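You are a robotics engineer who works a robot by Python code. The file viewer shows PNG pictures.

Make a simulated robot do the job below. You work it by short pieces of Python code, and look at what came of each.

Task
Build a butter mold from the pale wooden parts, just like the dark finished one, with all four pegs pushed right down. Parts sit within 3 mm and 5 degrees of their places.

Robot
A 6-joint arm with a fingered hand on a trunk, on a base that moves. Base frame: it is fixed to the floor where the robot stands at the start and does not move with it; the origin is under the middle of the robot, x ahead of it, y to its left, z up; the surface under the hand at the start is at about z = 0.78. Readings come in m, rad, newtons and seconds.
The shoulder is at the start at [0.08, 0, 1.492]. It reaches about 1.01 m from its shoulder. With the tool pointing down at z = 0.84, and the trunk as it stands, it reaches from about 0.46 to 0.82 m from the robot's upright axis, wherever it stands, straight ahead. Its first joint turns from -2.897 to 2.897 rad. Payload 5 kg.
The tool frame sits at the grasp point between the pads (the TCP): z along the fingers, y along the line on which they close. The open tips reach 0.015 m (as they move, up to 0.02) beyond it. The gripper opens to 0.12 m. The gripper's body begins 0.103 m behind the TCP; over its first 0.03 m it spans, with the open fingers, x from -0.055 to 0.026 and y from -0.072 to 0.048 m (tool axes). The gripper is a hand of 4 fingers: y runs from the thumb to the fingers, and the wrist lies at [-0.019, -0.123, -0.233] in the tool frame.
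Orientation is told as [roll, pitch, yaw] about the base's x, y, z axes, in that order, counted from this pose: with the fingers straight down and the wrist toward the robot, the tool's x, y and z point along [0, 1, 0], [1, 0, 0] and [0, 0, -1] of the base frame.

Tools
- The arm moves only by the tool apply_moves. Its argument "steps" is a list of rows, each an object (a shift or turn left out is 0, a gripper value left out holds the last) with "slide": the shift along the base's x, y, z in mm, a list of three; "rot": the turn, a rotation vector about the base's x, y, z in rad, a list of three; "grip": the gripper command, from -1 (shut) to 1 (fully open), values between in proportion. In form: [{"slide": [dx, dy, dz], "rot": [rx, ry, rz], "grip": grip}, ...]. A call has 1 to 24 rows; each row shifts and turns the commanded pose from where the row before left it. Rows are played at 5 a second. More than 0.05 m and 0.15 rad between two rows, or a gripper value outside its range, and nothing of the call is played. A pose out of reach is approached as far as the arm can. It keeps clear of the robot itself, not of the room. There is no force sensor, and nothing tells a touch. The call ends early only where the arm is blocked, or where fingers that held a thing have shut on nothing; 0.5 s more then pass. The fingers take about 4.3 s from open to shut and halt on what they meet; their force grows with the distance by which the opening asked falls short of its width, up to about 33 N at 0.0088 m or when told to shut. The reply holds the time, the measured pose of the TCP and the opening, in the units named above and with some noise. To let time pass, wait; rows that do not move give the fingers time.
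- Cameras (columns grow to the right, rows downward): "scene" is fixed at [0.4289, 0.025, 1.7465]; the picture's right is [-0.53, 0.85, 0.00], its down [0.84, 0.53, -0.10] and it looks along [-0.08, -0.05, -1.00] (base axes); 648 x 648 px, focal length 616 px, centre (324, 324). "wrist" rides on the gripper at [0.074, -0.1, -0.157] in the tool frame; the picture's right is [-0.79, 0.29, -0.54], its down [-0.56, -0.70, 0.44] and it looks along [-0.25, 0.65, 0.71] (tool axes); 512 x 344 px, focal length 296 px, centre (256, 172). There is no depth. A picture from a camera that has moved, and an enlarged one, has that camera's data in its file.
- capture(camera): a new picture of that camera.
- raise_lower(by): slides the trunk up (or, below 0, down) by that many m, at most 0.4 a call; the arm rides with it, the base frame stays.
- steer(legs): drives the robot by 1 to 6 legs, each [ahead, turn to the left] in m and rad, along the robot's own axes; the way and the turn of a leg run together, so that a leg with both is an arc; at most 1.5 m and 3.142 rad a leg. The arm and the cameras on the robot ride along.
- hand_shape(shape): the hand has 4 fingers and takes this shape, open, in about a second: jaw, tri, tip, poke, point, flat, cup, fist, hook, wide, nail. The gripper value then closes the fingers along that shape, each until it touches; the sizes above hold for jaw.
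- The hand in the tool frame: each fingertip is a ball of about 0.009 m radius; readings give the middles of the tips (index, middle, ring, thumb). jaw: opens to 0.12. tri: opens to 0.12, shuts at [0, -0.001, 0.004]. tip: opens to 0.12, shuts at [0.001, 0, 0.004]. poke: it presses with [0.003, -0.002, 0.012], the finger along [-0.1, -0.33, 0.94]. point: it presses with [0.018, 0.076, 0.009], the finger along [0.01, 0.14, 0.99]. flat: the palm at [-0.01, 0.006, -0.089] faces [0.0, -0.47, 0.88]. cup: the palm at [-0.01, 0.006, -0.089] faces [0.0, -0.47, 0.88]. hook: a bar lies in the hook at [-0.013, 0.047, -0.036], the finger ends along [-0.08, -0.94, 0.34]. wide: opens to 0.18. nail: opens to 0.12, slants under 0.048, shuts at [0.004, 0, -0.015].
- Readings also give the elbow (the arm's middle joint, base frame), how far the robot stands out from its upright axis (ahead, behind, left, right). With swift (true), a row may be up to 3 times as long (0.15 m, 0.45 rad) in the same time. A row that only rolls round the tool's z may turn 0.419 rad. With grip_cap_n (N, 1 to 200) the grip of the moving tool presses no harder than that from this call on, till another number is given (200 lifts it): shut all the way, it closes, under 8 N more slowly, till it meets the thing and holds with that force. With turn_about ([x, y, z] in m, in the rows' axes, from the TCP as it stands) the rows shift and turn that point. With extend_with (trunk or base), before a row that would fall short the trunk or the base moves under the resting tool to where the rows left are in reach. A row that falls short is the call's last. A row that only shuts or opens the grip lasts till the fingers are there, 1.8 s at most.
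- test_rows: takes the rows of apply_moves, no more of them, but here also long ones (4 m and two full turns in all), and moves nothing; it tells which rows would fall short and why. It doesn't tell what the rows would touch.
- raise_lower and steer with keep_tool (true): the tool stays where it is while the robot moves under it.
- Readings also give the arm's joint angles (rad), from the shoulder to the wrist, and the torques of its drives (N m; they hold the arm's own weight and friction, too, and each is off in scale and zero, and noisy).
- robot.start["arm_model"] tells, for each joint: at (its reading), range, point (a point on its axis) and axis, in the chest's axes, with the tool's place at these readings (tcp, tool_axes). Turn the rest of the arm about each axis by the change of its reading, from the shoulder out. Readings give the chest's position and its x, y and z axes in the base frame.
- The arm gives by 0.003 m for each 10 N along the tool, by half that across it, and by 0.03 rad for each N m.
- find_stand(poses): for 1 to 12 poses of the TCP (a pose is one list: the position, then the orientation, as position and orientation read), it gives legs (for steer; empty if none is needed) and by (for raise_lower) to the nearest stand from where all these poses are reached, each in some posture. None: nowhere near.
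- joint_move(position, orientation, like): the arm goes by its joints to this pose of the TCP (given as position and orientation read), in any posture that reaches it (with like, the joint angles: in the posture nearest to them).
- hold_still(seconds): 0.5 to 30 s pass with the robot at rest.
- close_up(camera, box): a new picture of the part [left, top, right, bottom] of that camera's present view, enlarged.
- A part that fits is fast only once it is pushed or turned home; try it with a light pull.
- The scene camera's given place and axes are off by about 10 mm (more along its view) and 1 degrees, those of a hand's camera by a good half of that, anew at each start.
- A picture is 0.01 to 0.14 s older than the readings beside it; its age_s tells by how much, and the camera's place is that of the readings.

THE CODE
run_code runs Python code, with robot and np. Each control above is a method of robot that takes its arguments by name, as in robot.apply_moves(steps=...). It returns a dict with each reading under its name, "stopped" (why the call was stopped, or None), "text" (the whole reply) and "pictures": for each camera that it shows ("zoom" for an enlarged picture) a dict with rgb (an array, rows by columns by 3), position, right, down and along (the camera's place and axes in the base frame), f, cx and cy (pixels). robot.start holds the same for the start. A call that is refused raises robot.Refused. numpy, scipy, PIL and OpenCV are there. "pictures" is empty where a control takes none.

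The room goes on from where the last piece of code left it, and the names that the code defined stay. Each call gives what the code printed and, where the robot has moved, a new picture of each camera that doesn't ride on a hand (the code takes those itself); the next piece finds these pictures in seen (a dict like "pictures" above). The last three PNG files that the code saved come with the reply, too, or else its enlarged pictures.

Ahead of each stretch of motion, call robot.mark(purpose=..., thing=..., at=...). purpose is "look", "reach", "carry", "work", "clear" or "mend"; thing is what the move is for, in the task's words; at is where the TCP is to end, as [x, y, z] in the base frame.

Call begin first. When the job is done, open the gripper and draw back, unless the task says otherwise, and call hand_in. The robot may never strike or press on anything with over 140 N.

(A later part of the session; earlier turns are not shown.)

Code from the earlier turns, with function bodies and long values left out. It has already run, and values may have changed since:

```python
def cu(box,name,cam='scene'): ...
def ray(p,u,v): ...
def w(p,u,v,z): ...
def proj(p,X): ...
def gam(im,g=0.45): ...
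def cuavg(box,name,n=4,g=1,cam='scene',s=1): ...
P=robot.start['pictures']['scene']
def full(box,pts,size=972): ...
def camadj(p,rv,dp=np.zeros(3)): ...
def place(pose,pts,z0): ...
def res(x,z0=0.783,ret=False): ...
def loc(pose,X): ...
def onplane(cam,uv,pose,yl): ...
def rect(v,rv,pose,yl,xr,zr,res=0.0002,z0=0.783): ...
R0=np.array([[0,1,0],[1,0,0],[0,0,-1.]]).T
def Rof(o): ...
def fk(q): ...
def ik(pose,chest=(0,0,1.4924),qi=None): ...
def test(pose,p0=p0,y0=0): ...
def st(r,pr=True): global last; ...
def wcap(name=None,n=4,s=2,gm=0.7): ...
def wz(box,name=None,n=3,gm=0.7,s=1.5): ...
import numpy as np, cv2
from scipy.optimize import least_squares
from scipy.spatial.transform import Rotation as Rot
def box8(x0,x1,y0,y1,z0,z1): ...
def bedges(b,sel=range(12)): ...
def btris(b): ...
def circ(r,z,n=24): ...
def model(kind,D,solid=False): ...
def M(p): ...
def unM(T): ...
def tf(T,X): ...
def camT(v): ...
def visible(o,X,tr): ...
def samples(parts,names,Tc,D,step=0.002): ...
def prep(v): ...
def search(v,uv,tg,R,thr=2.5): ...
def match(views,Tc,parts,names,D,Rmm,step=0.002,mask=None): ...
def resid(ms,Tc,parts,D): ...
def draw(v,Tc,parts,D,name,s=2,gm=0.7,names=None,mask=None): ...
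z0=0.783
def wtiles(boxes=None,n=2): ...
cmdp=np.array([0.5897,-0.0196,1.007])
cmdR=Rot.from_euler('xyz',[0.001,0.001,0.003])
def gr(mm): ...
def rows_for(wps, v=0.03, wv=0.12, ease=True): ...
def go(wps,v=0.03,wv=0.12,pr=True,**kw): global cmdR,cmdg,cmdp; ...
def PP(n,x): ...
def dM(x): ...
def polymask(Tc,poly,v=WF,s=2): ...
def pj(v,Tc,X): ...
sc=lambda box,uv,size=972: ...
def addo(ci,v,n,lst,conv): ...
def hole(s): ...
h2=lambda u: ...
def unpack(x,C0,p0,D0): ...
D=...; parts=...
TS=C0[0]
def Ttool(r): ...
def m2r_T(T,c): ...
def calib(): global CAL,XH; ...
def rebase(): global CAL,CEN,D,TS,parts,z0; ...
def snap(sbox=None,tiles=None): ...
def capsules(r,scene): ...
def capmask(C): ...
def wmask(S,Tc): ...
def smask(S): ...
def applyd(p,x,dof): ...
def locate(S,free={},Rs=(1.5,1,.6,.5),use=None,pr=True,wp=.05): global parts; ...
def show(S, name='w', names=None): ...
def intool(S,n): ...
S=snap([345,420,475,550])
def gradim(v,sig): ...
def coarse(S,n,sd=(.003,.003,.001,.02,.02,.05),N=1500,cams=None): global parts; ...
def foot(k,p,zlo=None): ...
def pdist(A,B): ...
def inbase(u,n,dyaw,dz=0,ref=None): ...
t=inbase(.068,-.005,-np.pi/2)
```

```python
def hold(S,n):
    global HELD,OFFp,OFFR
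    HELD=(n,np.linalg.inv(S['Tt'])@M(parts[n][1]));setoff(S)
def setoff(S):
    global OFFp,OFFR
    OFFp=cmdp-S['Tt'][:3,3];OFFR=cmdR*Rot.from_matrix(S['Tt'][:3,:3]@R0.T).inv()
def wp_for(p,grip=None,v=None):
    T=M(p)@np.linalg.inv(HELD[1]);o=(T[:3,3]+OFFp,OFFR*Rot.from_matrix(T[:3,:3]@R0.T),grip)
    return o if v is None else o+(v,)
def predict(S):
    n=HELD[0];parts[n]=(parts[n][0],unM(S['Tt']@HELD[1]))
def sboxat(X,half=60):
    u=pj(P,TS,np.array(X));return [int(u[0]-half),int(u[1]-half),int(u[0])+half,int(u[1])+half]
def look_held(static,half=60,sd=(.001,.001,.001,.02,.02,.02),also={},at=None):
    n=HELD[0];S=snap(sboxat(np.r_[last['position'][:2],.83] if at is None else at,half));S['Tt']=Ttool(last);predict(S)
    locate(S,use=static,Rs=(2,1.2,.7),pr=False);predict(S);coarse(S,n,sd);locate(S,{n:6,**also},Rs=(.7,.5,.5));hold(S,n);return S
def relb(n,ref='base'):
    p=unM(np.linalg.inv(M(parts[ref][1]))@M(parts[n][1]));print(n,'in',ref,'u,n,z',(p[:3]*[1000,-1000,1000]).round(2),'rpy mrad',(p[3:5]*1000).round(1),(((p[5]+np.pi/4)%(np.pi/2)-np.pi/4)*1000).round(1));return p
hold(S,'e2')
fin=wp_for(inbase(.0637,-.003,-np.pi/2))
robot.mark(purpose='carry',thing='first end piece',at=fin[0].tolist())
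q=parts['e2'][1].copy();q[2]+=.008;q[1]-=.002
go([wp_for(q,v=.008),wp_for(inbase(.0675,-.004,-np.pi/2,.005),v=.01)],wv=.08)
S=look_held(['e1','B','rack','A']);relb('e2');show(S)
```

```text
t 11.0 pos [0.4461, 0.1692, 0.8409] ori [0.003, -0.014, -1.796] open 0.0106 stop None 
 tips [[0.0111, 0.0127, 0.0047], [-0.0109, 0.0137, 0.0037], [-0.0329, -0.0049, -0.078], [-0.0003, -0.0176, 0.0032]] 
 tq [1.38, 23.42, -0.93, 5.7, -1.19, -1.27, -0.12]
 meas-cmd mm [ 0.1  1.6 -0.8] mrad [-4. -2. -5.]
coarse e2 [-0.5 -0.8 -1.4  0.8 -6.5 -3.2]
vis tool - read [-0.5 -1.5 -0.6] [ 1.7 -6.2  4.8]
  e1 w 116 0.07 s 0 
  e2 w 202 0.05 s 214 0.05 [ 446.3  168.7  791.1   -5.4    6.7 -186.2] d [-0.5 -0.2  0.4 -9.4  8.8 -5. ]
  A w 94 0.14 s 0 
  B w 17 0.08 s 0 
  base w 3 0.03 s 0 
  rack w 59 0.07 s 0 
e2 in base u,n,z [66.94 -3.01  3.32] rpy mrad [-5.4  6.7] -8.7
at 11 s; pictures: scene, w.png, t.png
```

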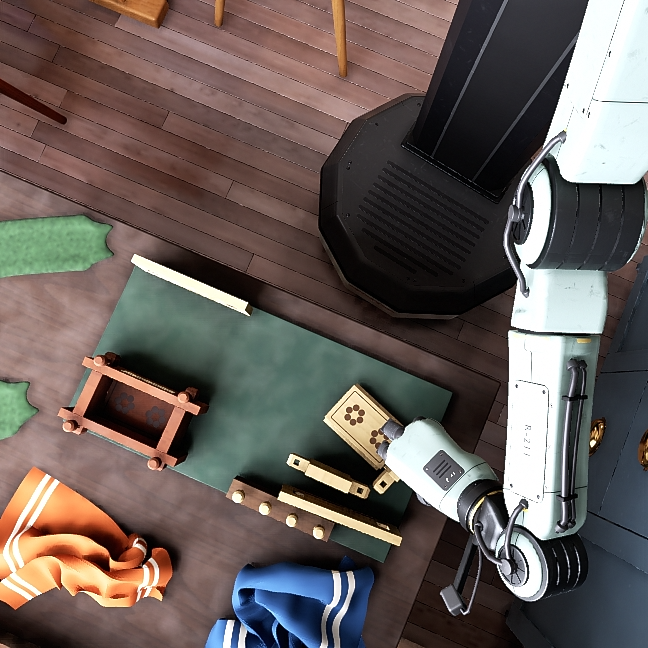

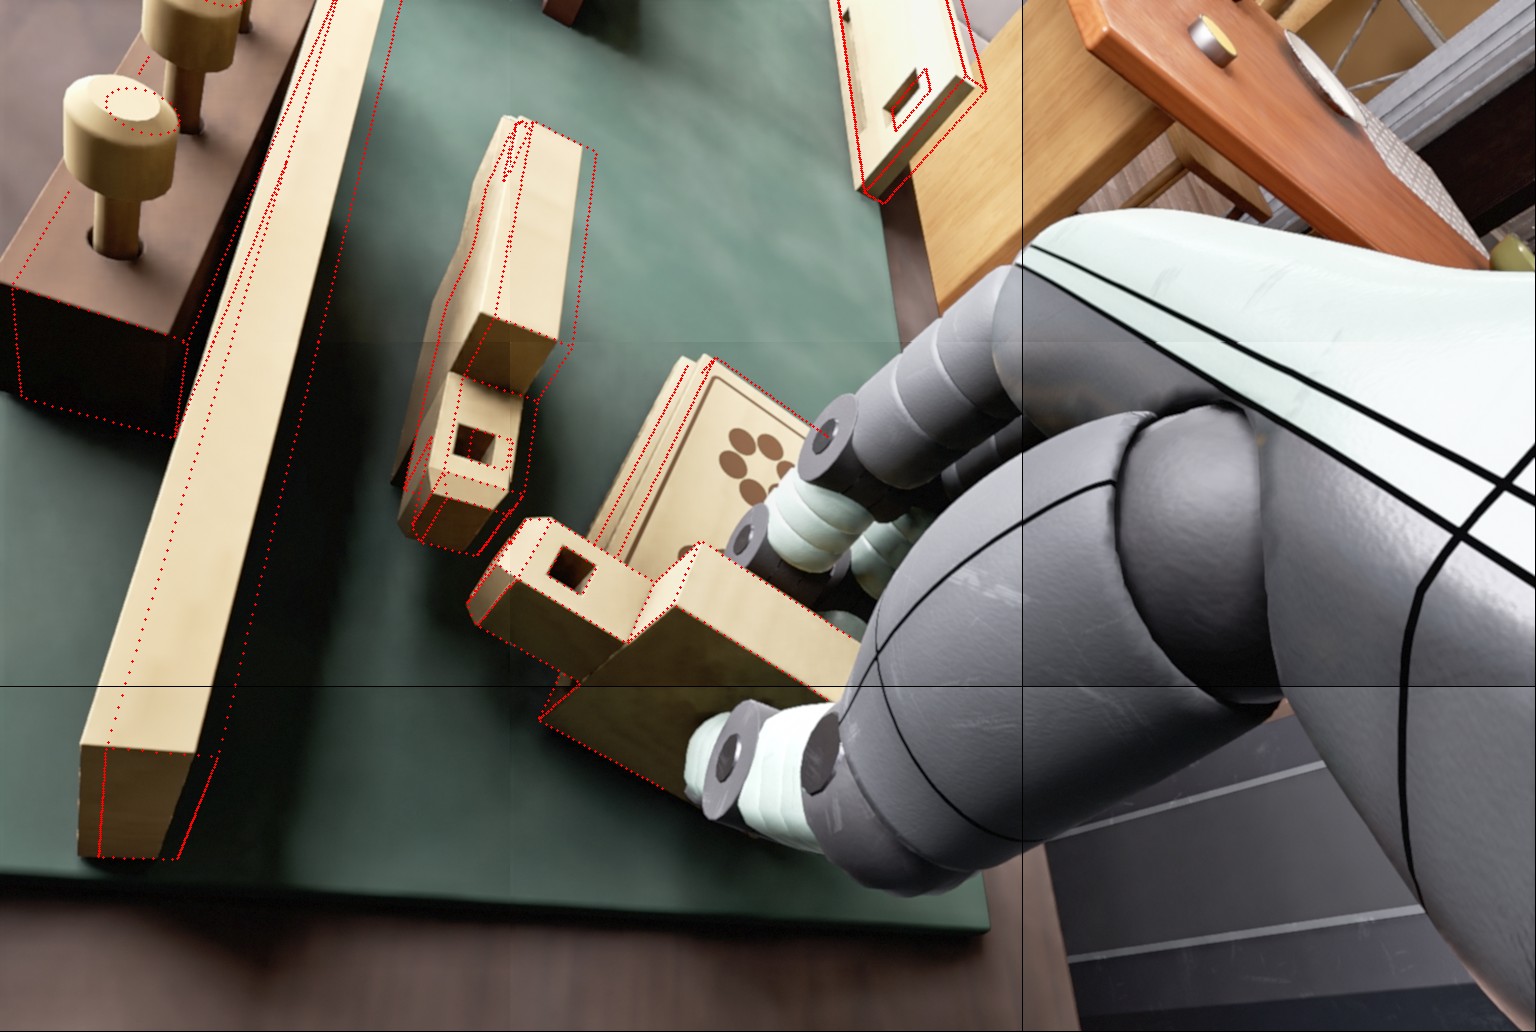

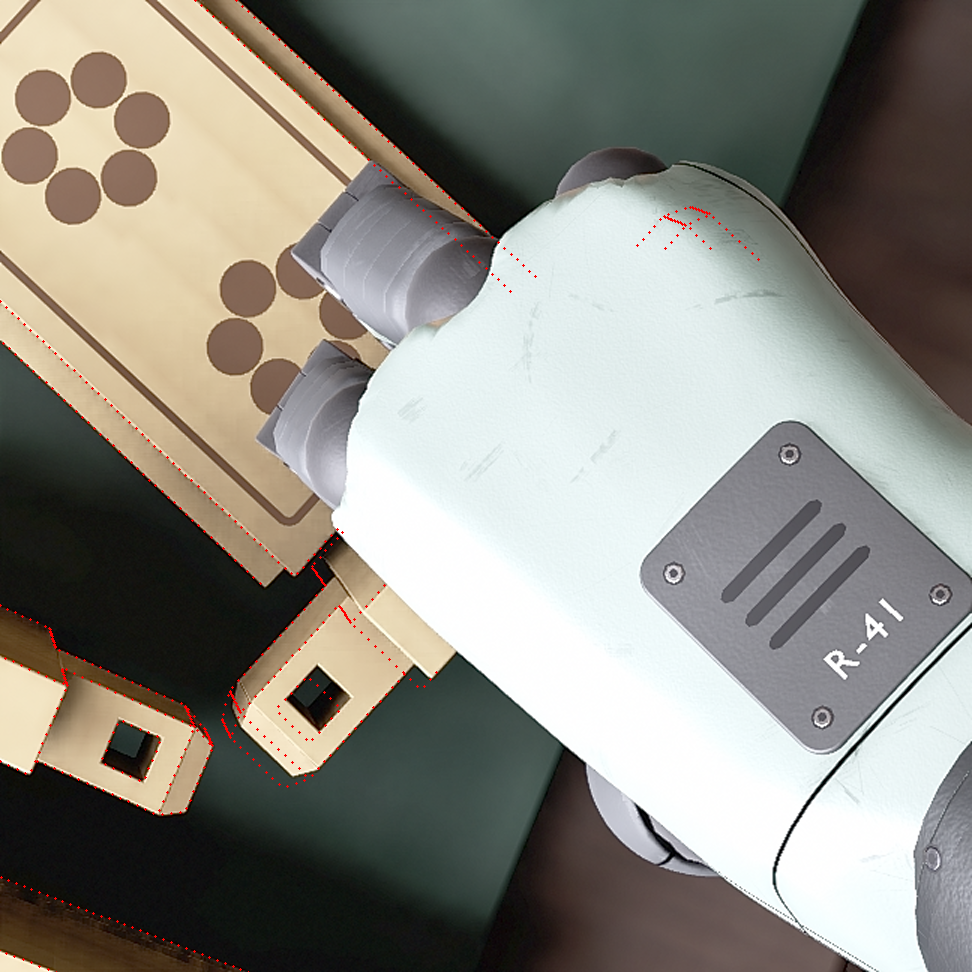

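```python
def coarsecam(S,use,sd=(.002,.002,.002,.008,.008,.01),N=1200):
    Tt=Ttool(S['r']);T=Tt@XH;mk=wmask(S,T);rs=np.random.RandomState(0);sd=np.array(sd);Sm=samples(parts,use,T,D,.003);X=[];X2=[]
    for n in use:
        ei,ts=Sm[n];k,p=parts[n];E=model(k,D);A=E[ei,0]+(E[ei,1]-E[ei,0])*ts[:,None];X.append(tf(M(p),A));X2.append(tf(M(p),A+(E[ei,1]-E[ei,0])*1e-3))
    X=np.concatenate(X);X2=np.concatenate(X2);ok=mk(T[:3,3],X);pre=[];c=Tt[:3,3]
    for v in S['views']:
        uv=pj(v,T,X);h,w_=v['rgb'].shape[:2];o=ok&(uv[:,0]>0)&(uv[:,0]<w_)&(uv[:,1]>0)&(uv[:,1]<h)
        if o.sum()<3: continue
        tg=pj(v,T,X2)-uv;b=np.round((np.arctan2(tg[:,1],tg[:,0])+np.pi/2)/(np.pi/12)).astype(int)%12;pre.append((v,X[o],b[o],v['f']/220))
    def score(xs,sig):
        Rm=Rot.from_rotvec(xs[:,3:]).as_matrix();sc=np.zeros(len(xs))
        for v,A,b,ppm in pre:
            uv=pj(v,T,np.einsum('nij,kj->nki',Rm,A-c)+c+xs[:,None,:3]).astype(int);G_=gradim(v,sig*ppm)
            sc+=G_[b[None],np.clip(uv[...,1],0,G_.shape[1]-1),np.clip(uv[...,0],0,G_.shape[2]-1)].sum(1)
        return sc
    xs=rs.randn(N*3,6)*sd
    for sig,k_ in((1.2,.35),(1.2,.2),(.6,.12),(.6,.06),(.3,.03),(.3,.03)):
        sc=score(xs,sig);el=xs[np.argsort(-sc)[:25]];xs=np.r_[el,el[rs.randint(25,size=N)]+rs.randn(N,6)*sd*k_]
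    C=np.eye(4);C[:3,3]=c;S['Tc']=np.linalg.inv(C@dM(el[0])@np.linalg.inv(C))@T
    for v,*_ in pre:
        for kk in [kk for kk in v if isinstance(kk,tuple)]: del v[kk]
_s=open('trk.py').read()
def locate(S,free={},Rs=(1.5,1,.6,.5),use=None,pr=True,wp=.05):
    global parts
    use=use or [n for n in parts if parts[n][0]!='peg'];T0=Ttool(S['r'])@XH;Tc=S.get('Tc',T0);old=dict(parts)
    svs=S.get('scs',[S['sc']] if 'sc' in S else [])
    for R in Rs:
        mw=match(S['views'],Tc,parts,use,D,R,mask=wmask(S,Tc));msn=match(svs,TS,parts,list(free),D,R,mask=smask(S),step=.001) if free and svs else []
        def un(x):
            pn=dict(parts);j=6
            for n,dof in free.items(): pn[n]=(parts[n][0],applyd(parts[n][1],x[j:j+dof],dof));j+=dof
            return Tc@dM(x[:6]),pn
        def f(x):
            T,pn=un(x);E=np.linalg.inv(T0)@T
            return np.r_[resid(mw,T,pn,D),resid(msn,TS,pn,D),np.tile(np.r_[E[:3,3]/.002,Rot.from_matrix(E[:3,:3]).as_rotvec()/.008]*.03,10),x[6:]*wp*100]
        s=least_squares(f,np.zeros(6+sum(free.values())),x_scale=.001,loss='cauchy',f_scale=max(.1,R*.2),max_nfev=30);Tc,parts=un(s.x)
    S['Tc']=Tc;S['Tt']=Tc@np.linalg.inv(XH)
    if pr:
        Tr=Ttool(S['r']);print('vis tool - read',((S['Tt'][:3,3]-Tr[:3,3])*1000).round(1),(Rot.from_matrix(S['Tt'][:3,:3]@Tr[:3,:3].T).as_rotvec()*1000).round(1))
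        for n in use:
            a=resid([m for m in mw if m['n']==n],Tc,parts,D);b=resid([m for m in msn if m['n']==n],TS,parts,D)
            if len(a)+len(b): print(' ',n,'w',len(a),np.median(abs(a)).round(2) if len(a) else '','s',len(b),np.median(abs(b)).round(2) if len(b) else '',*(((parts[n][1]*1000).round(1),'d',((parts[n][1]-old[n][1])*1000).round(1)) if n in free else()))
    return Tc
def fit_held(S,static,sd=(.001,.001,.001,.02,.02,.02),also={}):
    n=HELD[0];S['Tt']=Ttool(S['r']);predict(S);coarsecam(S,static)
    locate(S,use=static,Rs=(.8,.6),pr=False);predict(S);coarse(S,n,sd);locate(S,{n:6,**also},Rs=(.7,.5,.5));hold(S,n);return S
def look_held(static,half=60,sd=(.001,.001,.001,.02,.02,.02),also={},at=None):
    return fit_held(snap(sboxat(np.r_[last['position'][:2],.83] if at is None else at,half)),static,sd,also)
_caps=capsules
def capsules(r,scene):
    C=_caps(r,scene)
    if scene: T=Ttool(r);C.append((tf(T,np.array([-.04,.005,-.08])),tf(T,np.array([-.04,-.04,-.11])),.025))
    return C
fit_held(S,['e1','B','rack','A','base']);relb('e2');show(S)
```

```text
coarse e2 [ 0.2  0.4  0.7 -3.5 -5.5  4.4]
vis tool - read [-3.4 -1.5 -0.2] [-1.6 -0.7 -0.4]
  e1 w 320 0.07 s 0 
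  e2 w 199 0.07 s 270 0.04 [ 443.5  168.9  792.3  -11.3   10.7 -189.6] d [-0.1  0.2  0.2  2.1  5.1 -2.7]
  A w 264 0.07 s 0 
  B w 243 0.07 s 0 
  base w 105 0.06 s 0 
  rack w 119 0.06 s 0 
e2 in base u,n,z [66.67 -5.85  4.55] rpy mrad [-11.3  10.7] -12.0
at 11 s; pictures: w.png, t.png
```

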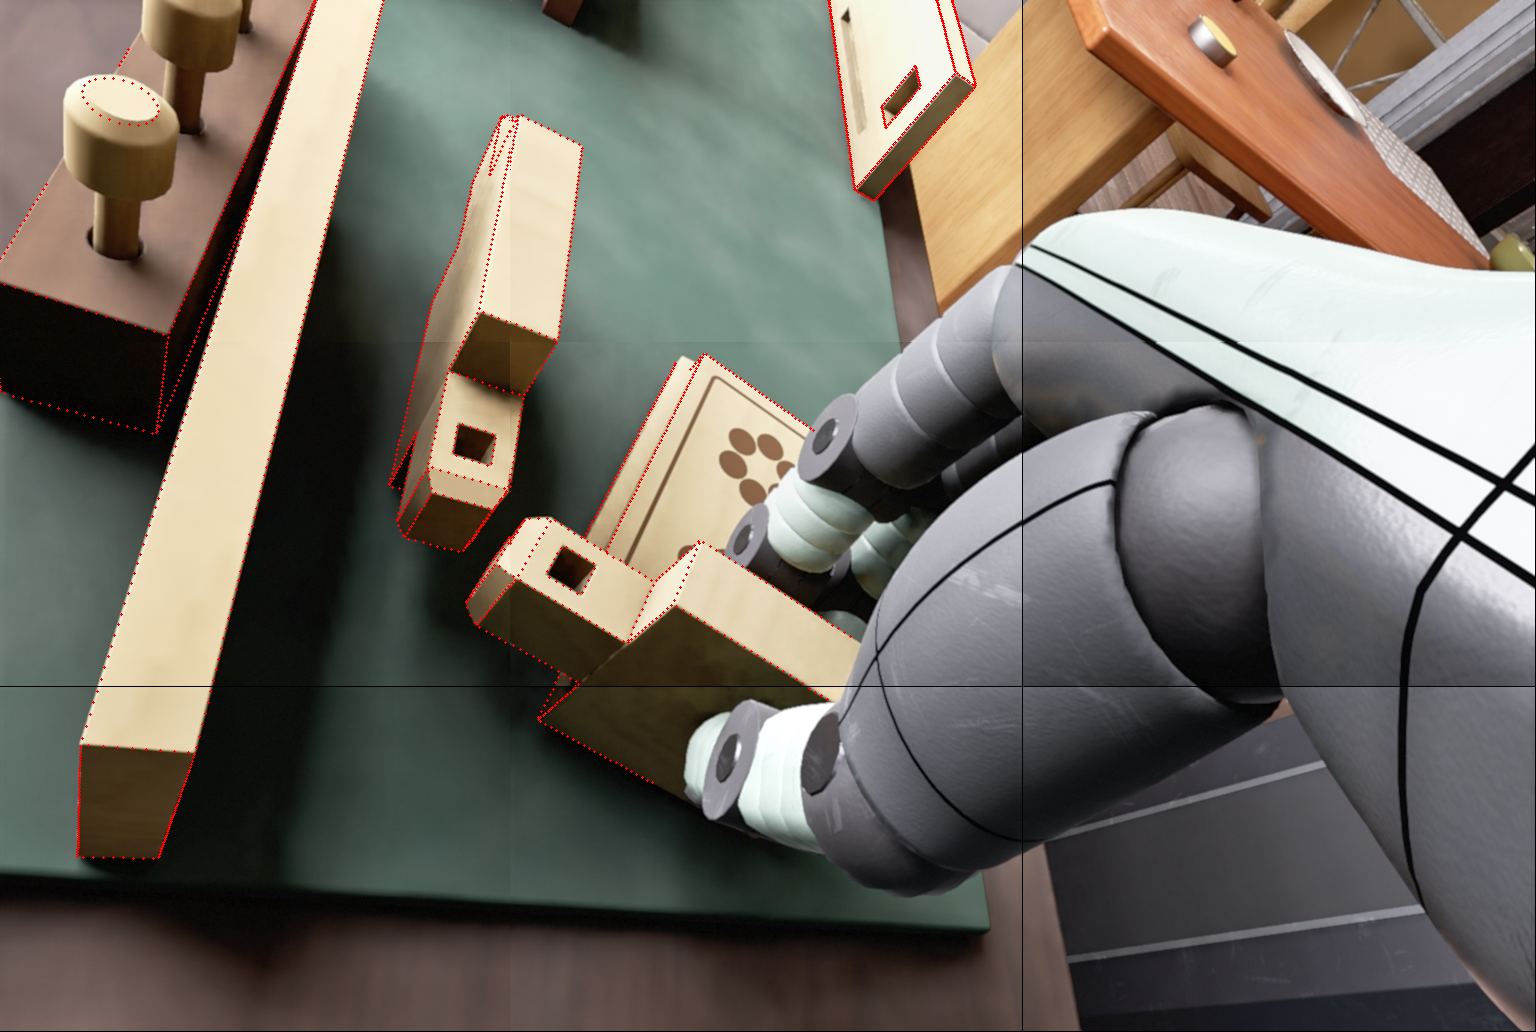

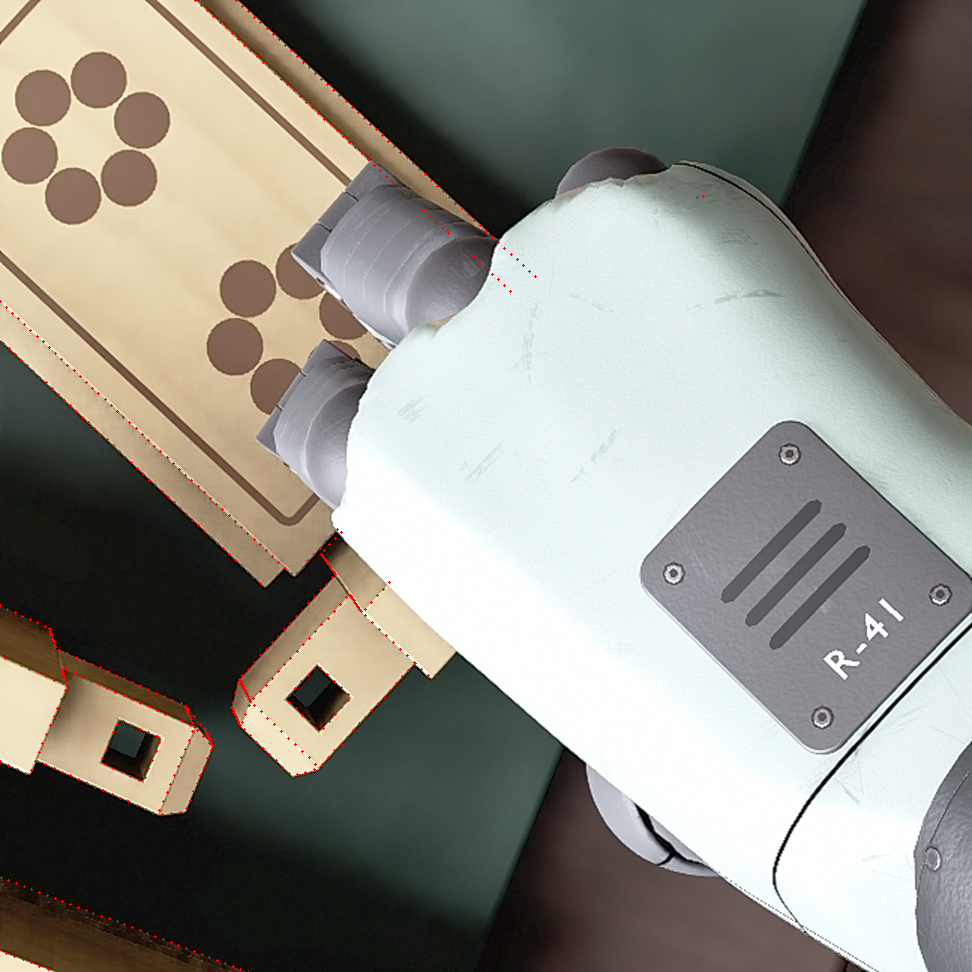

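```python
go([wp_for(inbase(.0637,-.003,-np.pi/2,.0015),v=.003),wp_for(inbase(.0637,-.003,-np.pi/2,0),v=.002)])
S=look_held(['e1','B','rack','A'],also={'base':3});relb('e2');show(S)
```

```text
t 11.8 pos [0.4456, 0.1647, 0.8372] ori [0.01, -0.003, -1.783] open 0.0106 stop None 
 tips [[0.0111, 0.0127, 0.0047], [-0.0109, 0.0137, 0.0037], [-0.0329, -0.0049, -0.078], [-0.0003, -0.0176, 0.0032]] 
 tq [1.13, 21.73, -0.69, 6.17, -1.21, -1.19, -0.1]
 meas-cmd mm [-2.1  0.9  0.1] mrad [-7. -3. -4.]
coarse e2 [-0.3 -0.4 -0.4 -4.2 -6.3  2.9]
vis tool - read [-1.1 -0.9 -1.2] [-3.1 -3.1  1. ]
  e1 w 320 0.07 s 0 
  e2 w 206 0.06 s 250 0.05 [ 445.6  165.2  787.2   -1.8    0.8 -176.8] d [-0.2  0.5  0.1  5.   6.8 -5.4]
  A w 264 0.08 s 0 
  B w 243 0.07 s 0 
  base w 103 0.04 s 277 0.05 [ 437.4  101.7  787.8    0.     0.  1394.5] d [-0.1 -0.6  0.   0.   0.   1.3]
  rack w 125 0.05 s 0 
e2 in base u,n,z [63.98 -3.09 -0.54] rpy mrad [-1.8  0.8] -0.5
at 12 s; pictures: scene, w.png, t.png
```

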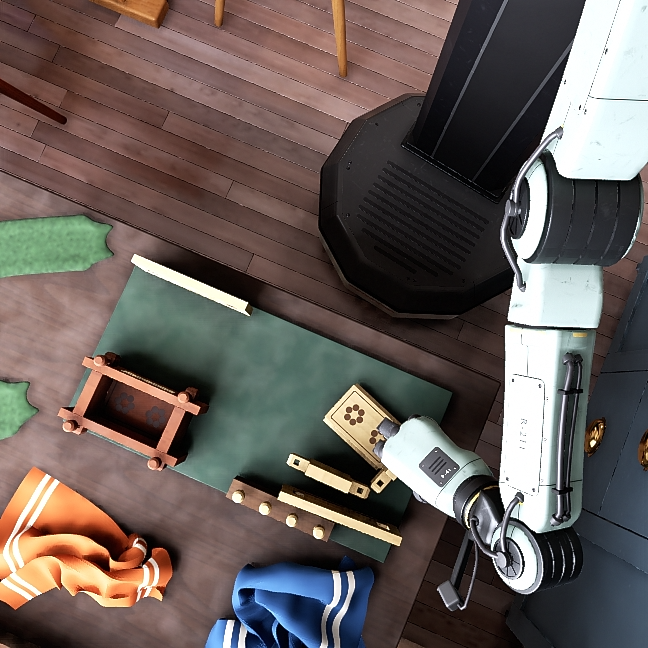

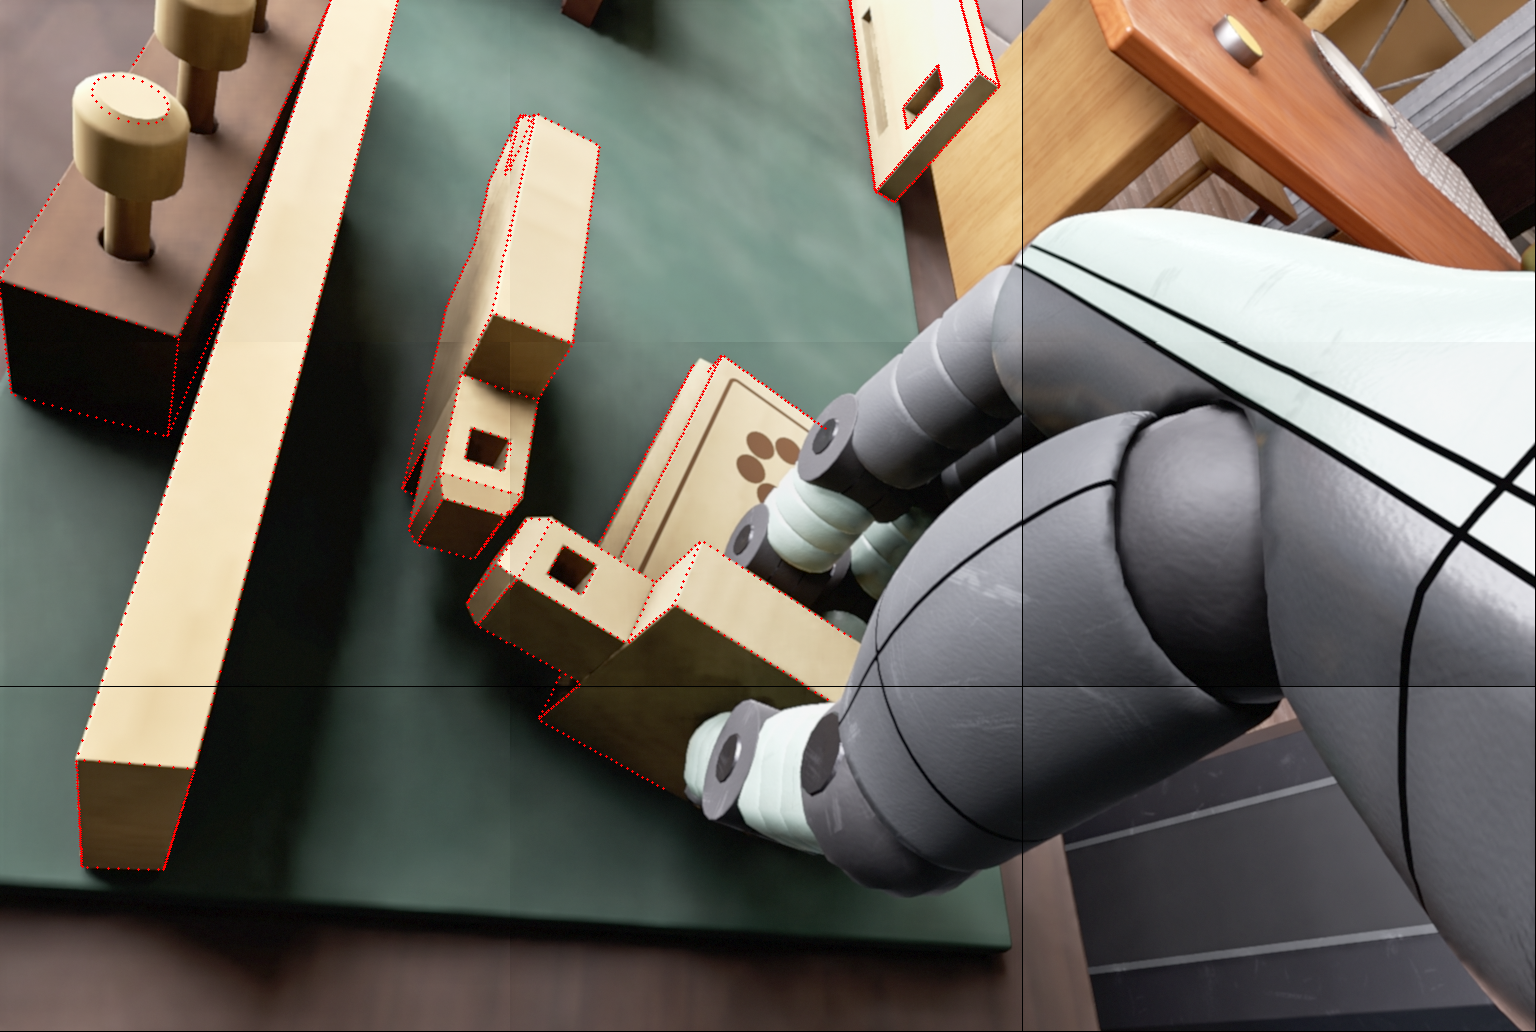

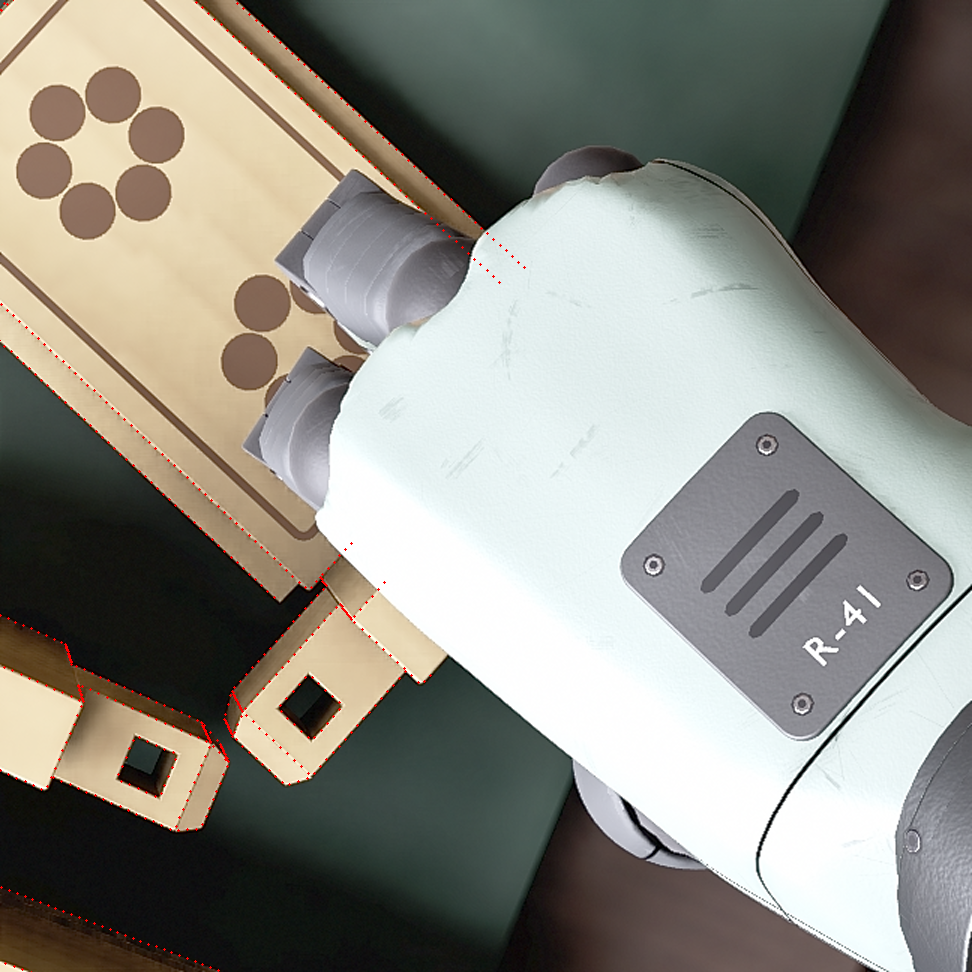

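```python
def toolray(uv,x,s=3):
    d_=XH[:3,:3]@np.array([(uv[0]/s-256)/296,(uv[1]/s-172)/296,1]);o=XH[:3,3];return ((o+d_*(x-o[0])/d_[0])*1000).round(1)
for x in(.0195,.0215):
    print('open28 dip',toolray((759,505),x),'pip',toolray((839,408),x),' shut dip',toolray((741,538),x),'pip',toolray((823,436),x))
print('thumb ip',toolray((718,786),.011),toolray((730,751),.011))
relb('e1','B');print(parts['e1'],parts['B'])
s=calib()
```

```text
open28 dip [19.5 40.  -2.7] pip [ 19.5  55.6 -28.4]  shut dip [19.5 30.3 -0.2] pip [ 19.5  47.7 -25.4]
open28 dip [21.5 34.2 -8.8] pip [ 21.5  49.2 -33.5]  shut dip [21.5 24.9 -6.4] pip [ 21.5  41.6 -30.7]
thumb ip [ 11.  -35.1 -18.5] [ 11.  -27.9 -18.1]
e1 in B u,n,z [-32.88 -44.74   0.  ] rpy mrad [0. 0.] -54.4
('end', array([0.52487443, 0.0902424 , 0.78776604, 0.        , 0.        , 1.72847391])) ('side', array([0.56168777, 0.13180525, 0.78776604, 0.        , 0.        , 1.78288535]))
cal [ 1.9  0.2  0.5 -0.1 -5.5  0.9  1.6  1.   5.9  4.3 14.1  2.2 -5.2] 
sd [0.6 0.8 1.4 4.3 2.2 1.1 1.2 0.7 0.7 1.2 2.5 2.3 3.2] 
res rms 0.88 3.7 [ 0.0688 -0.101  -0.1519]
at 12 s; pictures: none, as the robot has not moved
```

```python
rebase();print(z0,{k:round(v*1000,1) for k,v in D.items()})
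robot.mark(purpose='clear',thing='first end piece',at=[cmdp[0],cmdp[1],0.885])
go([(None,None,gr(32)),(cmdp+[0,0,.048],None,gr(44),.02)],pr=False)
e=parts['e1'][1];yaw=e[5]-np.pi
robot.mark(purpose='reach',thing='second end piece',at=[e[0],e[1],z0+.068])
go([((e[0]+.001,e[1]-.001,0.888),(0,0,yaw),gr(80),.018),((e[0]+.001,e[1]-.001,0.872),None,None)])
S=snap(sboxat([.49,.12,.83],70));coarsecam(S,['B','rack','e1','A']);locate(S,{'e2':3,'base':3},Rs=(.8,.6,.5));relb('e2');intool(S,'e1');show(S)
```

```text
0.7883139816356386 {'Lb': 31.9, 'T': 8.0, 'H': 70.4, 'Ht': 50.3, 'Hb': 26.2, 'Tt': 8.0, 'Lh': 48.4, 'hs': 4.0, 'Lc': 56.8, 'Lt': 61.2, 'cy': 2.0, 'cz': 1.9, 'Ls': 88.1, 'Ts': 6.0, 'Hs': 70.3, 'm0': 54.8, 'm1': 71.9, 'mz0': 26.0, 'mz1': 50.7, 'pL': 55.0, 'pW': 31.9, 'pH': 17.8, 'pW2': 37.2, 'pH2': 9.6, 'pL2': 53.2, 'rkL': 78.0, 'rkW': 13.9, 'rkH': 36.1, 'r0': 5.2, 'r1': 8.1, 'h1': 4.8, 'h2': 13.5, 'h3': 17.4, 'rs': 3.5, 'pl': 67.5}
 meas-cmd mm [-0.3 -1.3  0.1] mrad [-3.  0. -3.]
t 16.2 pos [0.5276, 0.0897, 0.8705] ori [0.002, 0.001, -1.412] open 0.0776 stop None 
 tips [[0.0122, 0.0488, 0.0056], [-0.0113, 0.0494, 0.0051], [-0.0336, -0.0078, -0.0668], [-0.0001, -0.05, 0.0033]] 
 tq [0.73, 21.43, -0.84, 6.79, -1.56, -0.66, -0.06]
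 meas-cmd mm [ 0.2  0.2 -1.5] mrad [2. 1. 1.]
vis tool - read [-0.9 -0.2  0.4] [ 2.9 -0.5 -0.7]
  e1 w 282 0.07 s 0 
  e2 w 0  s 62 0.01 [ 448.1  165.6  787.8   -1.8    0.8 -184.2] d [ 0.6  0.5  0.   0.   0.  -7.2]
  B w 237 0.08 s 0 
  base w 15 0.07 s 396 0.07 [ 439.4  102.   788.3    0.     0.  1394.8] d [-0.   0.1  0.   0.   0.   0.4]
  rack w 210 0.1 s 0 
e2 in base u,n,z [64.12 -2.52 -0.54] rpy mrad [-1.8  0.8] -8.2
tips in part frame [[-49.7, -12.4, 76.8], [-50.4, 11.1, 77.2], [6.6, 33.6, 149.3], [49.0, -0.1, 79.4]]
at 16 s; pictures: scene, w.png, t.png
```

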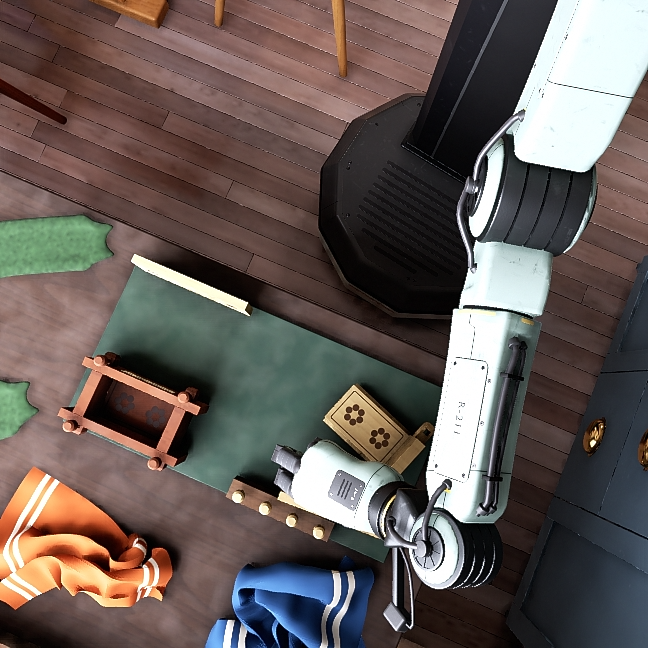

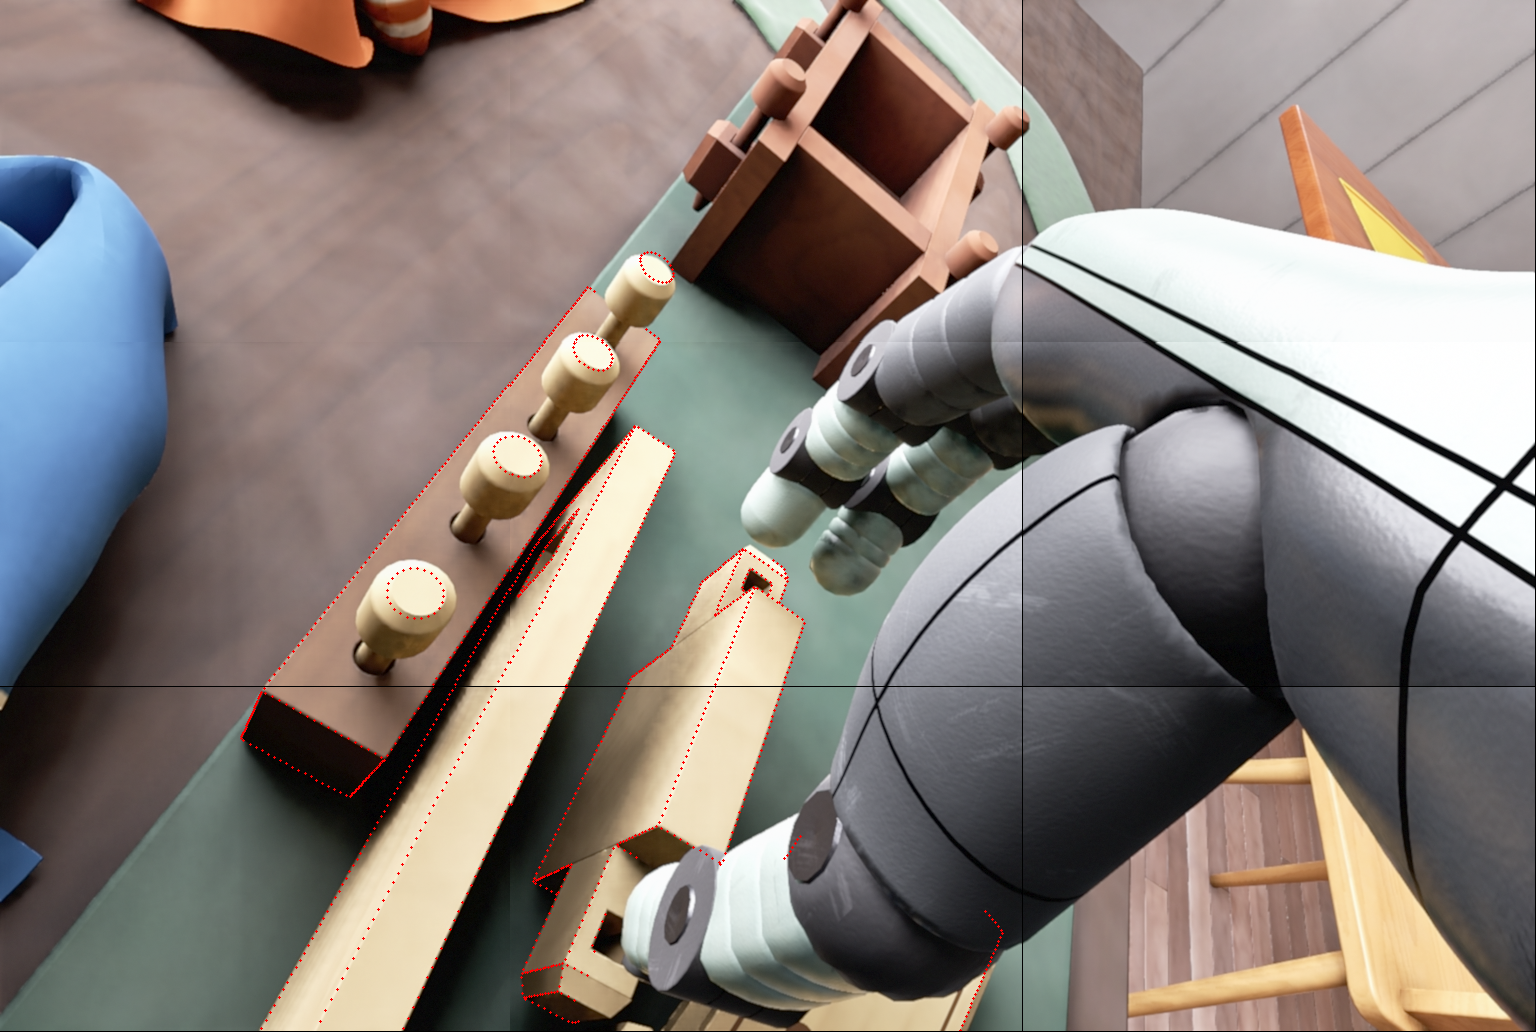

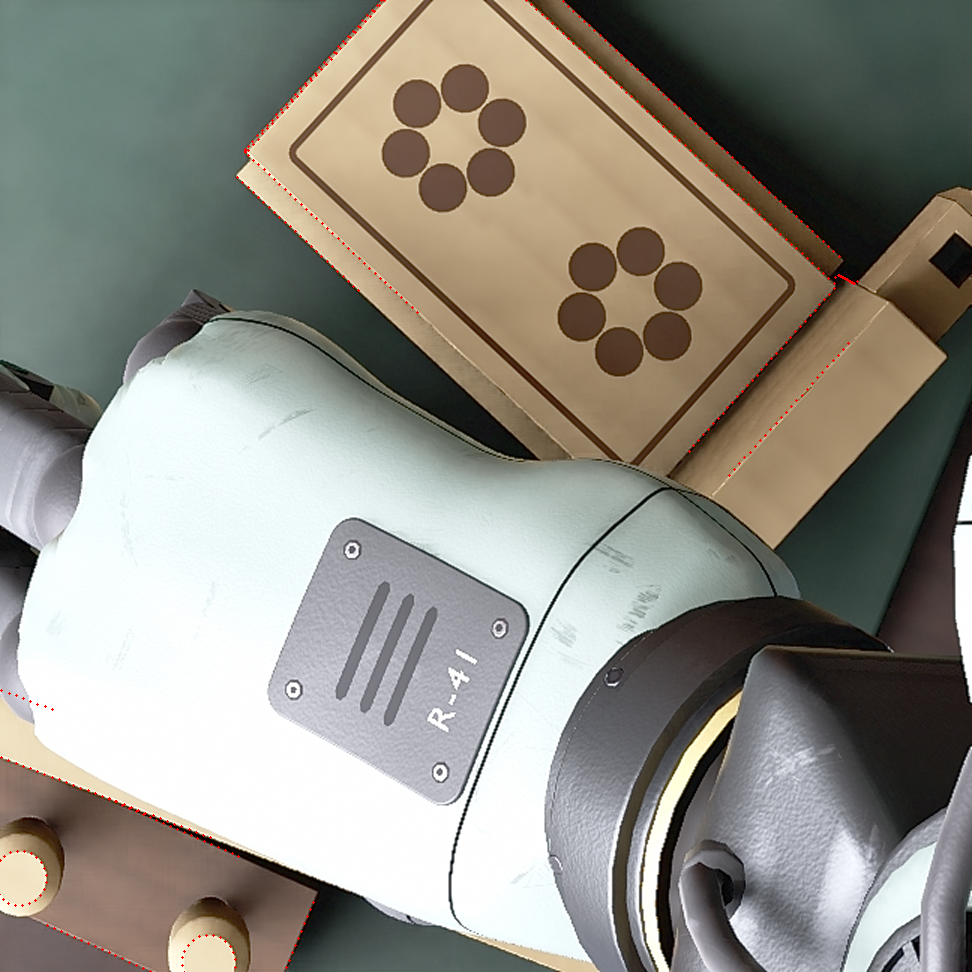

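```python
parts['e2'][1][2:5]=[z0,0,0]
go([(cmdp+[-.0004,0,-.0155],None,gr(72),.008),(None,None,gr(52))],grip_cap_n=10)
S=snap(sboxat([.49,.12,.83],70));coarsecam(S,['B','rack']);locate(S,use=['B','rack'],Rs=(.8,.6),pr=False);coarse(S,'e1',(.002,.002,.001,.03,.02,.03));locate(S,{'e1':6},Rs=(.7,.5,.5));intool(S,'e1');show(S)
```

```text
t 18.2 pos [0.5259, 0.0882, 0.8572] ori [0.002, 0.001, -1.412] open 0.0581 stop None 
 tips [[0.0125, 0.037, 0.0048], [-0.0105, 0.0385, 0.0033], [-0.0336, -0.0081, -0.0722], [0.0, -0.0403, 0.0033]] 
 tq [1.49, 22.73, -0.52, 6.48, -1.49, -0.58, -0.07]
 meas-cmd mm [-1.1 -1.3  0.7] mrad [2. 1. 1.]
coarse e1 [-1.6  0.4 -0.8 12.8  4.5 -6.2]
vis tool - read [-0.1  0.6 -1.1] [-0.8 -0.6 -0.2]
  e1 w 210 0.03 s 0  [ 525.7   88.7  787.8   14.4    4.  1721.6] d [ 0.   0.1  0.3  1.6 -0.5 -0.5]
  e2 w 4 0.02 s 0 
  B w 244 0.05 s 0 
  base w 16 0.03 s 0 
  rack w 200 0.07 s 0 
tips in part frame [[-37.0, -12.0, 63.6], [-38.7, 11.0, 64.7], [7.4, 35.7, 140.0], [40.1, 1.1, 65.2]]
at 18 s; pictures: scene, w.png, t.png
```

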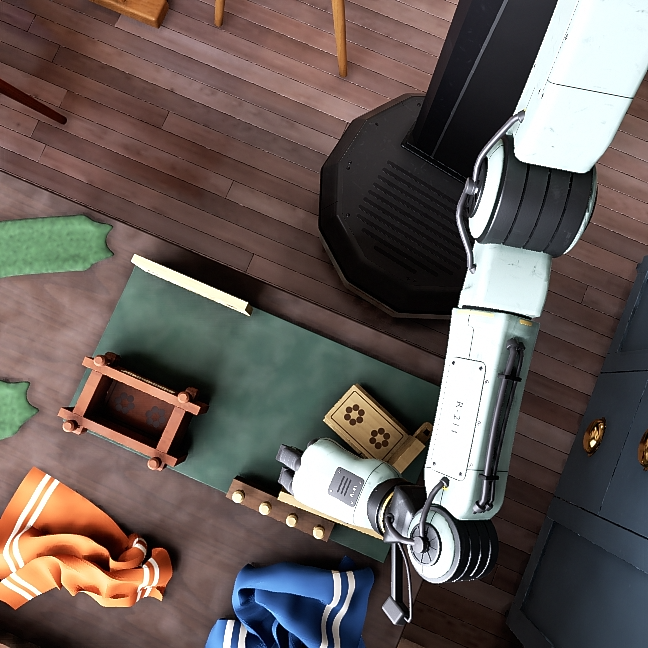

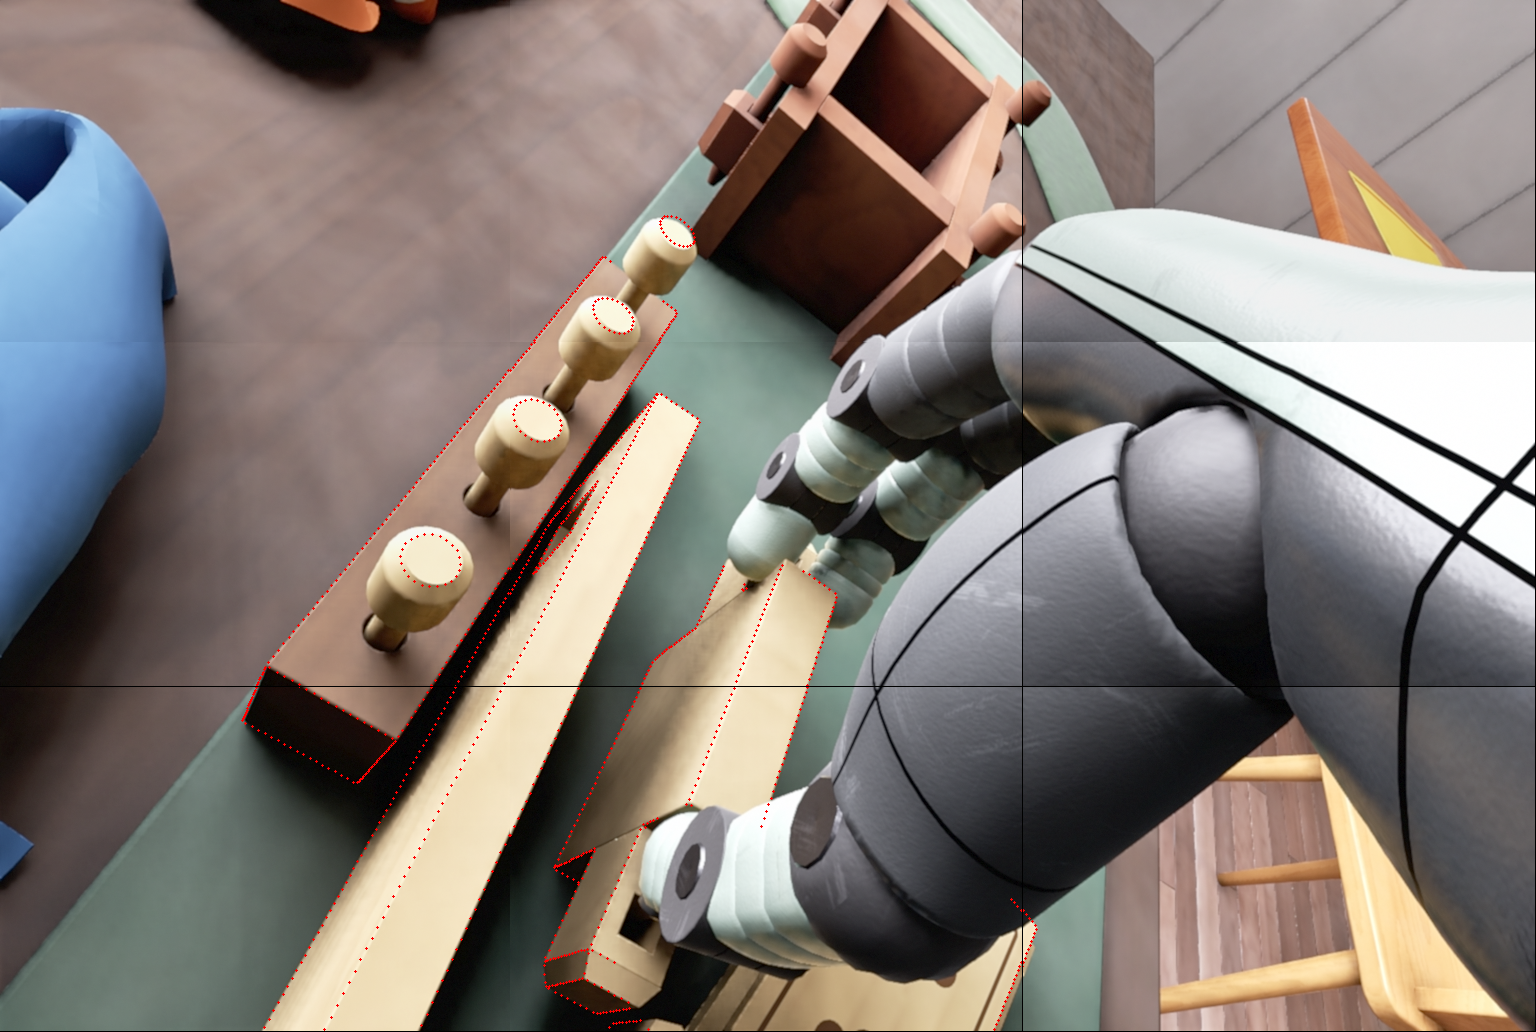

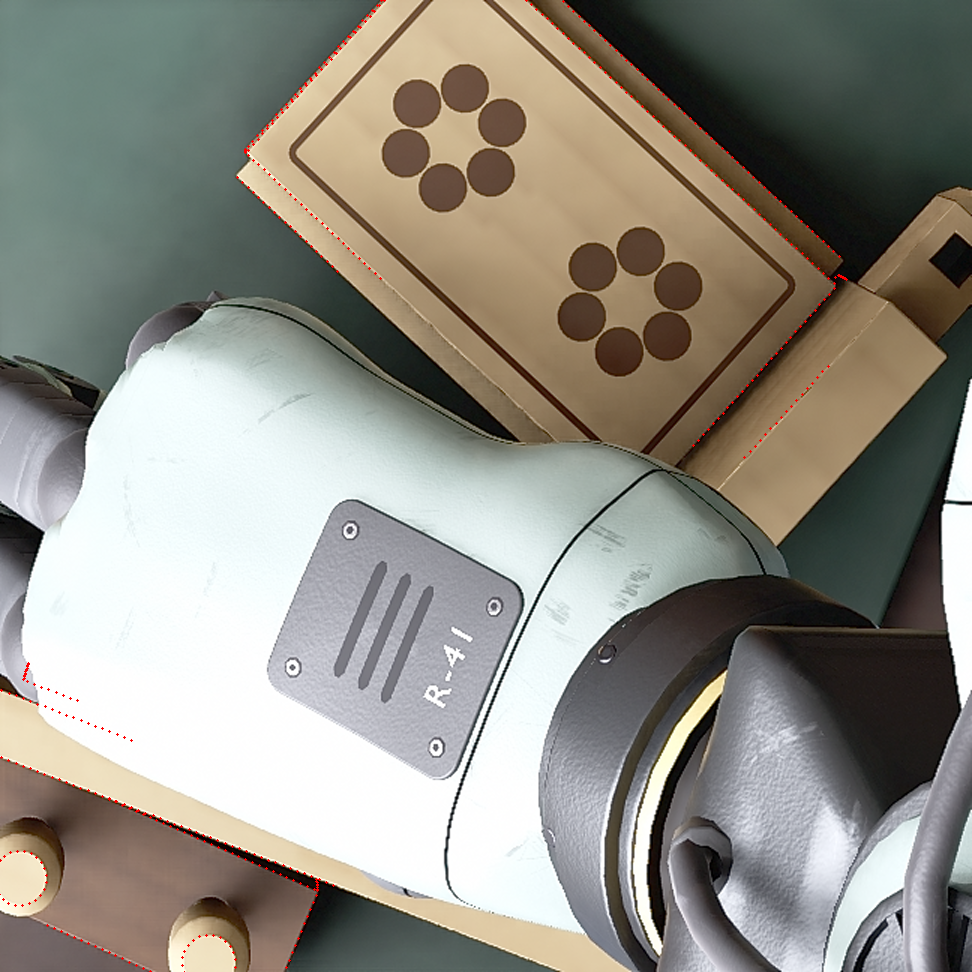

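```python
hold(S,'e1')
def pathcheck(n,ps,others):
    k,p=parts[n];ps=[p]+ps;mn={o:1e9 for o in others}
    for a,b in zip(ps[:-1],ps[1:]):
        for t in np.linspace(0,1,7):
            q=a*(1-t)+b*t
            for o in others: mn[o]=min(mn[o],round(pdist(foot(k,q),foot(*parts[o])),1))
    print(mn);return min(mn.values())
e=parts['e1'][1]
ps=[np.array([e[0]+.003,e[1]-.004,z0+.012,0,0,e[5]]),np.array([.519,.05,z0+.022,0,0,e[5]+.15]),np.array([.475,.025,z0+.022,0,0,e[5]+.75]),inbase(-.074,.005,np.pi/2-.06,.014),inbase(-.0675,-.001,np.pi/2,.005)]
assert pathcheck('e1',ps,['e2','B','base','rack'])>2
robot.mark(purpose='carry',thing='second end piece',at=wp_for(inbase(-.0633,-.001,np.pi/2))[0].tolist())
go([wp_for(ps[0],v=.008)]+[wp_for(p) for p in ps[1:-1]]+[wp_for(ps[-1],v=.007)],v=.02)
S=look_held(['B','rack','base'],half=75,at=[.44,.09,.83]);relb('e1');show(S)
```

```text
{'e2': 3.2, 'B': 25.9, 'base': -29.5, 'rack': 47.7}
Traceback (most recent call last):
  File "code32", line 12, in <module>
    assert pathcheck('e1',ps,['e2','B','base','rack'])>2
           ^^^^^^^^^^^^^^^^^^^^^^^^^^^^^^^^^^^^^^^^^^^^^
AssertionError
at 18 s; pictures: none, as the robot has not moved
```

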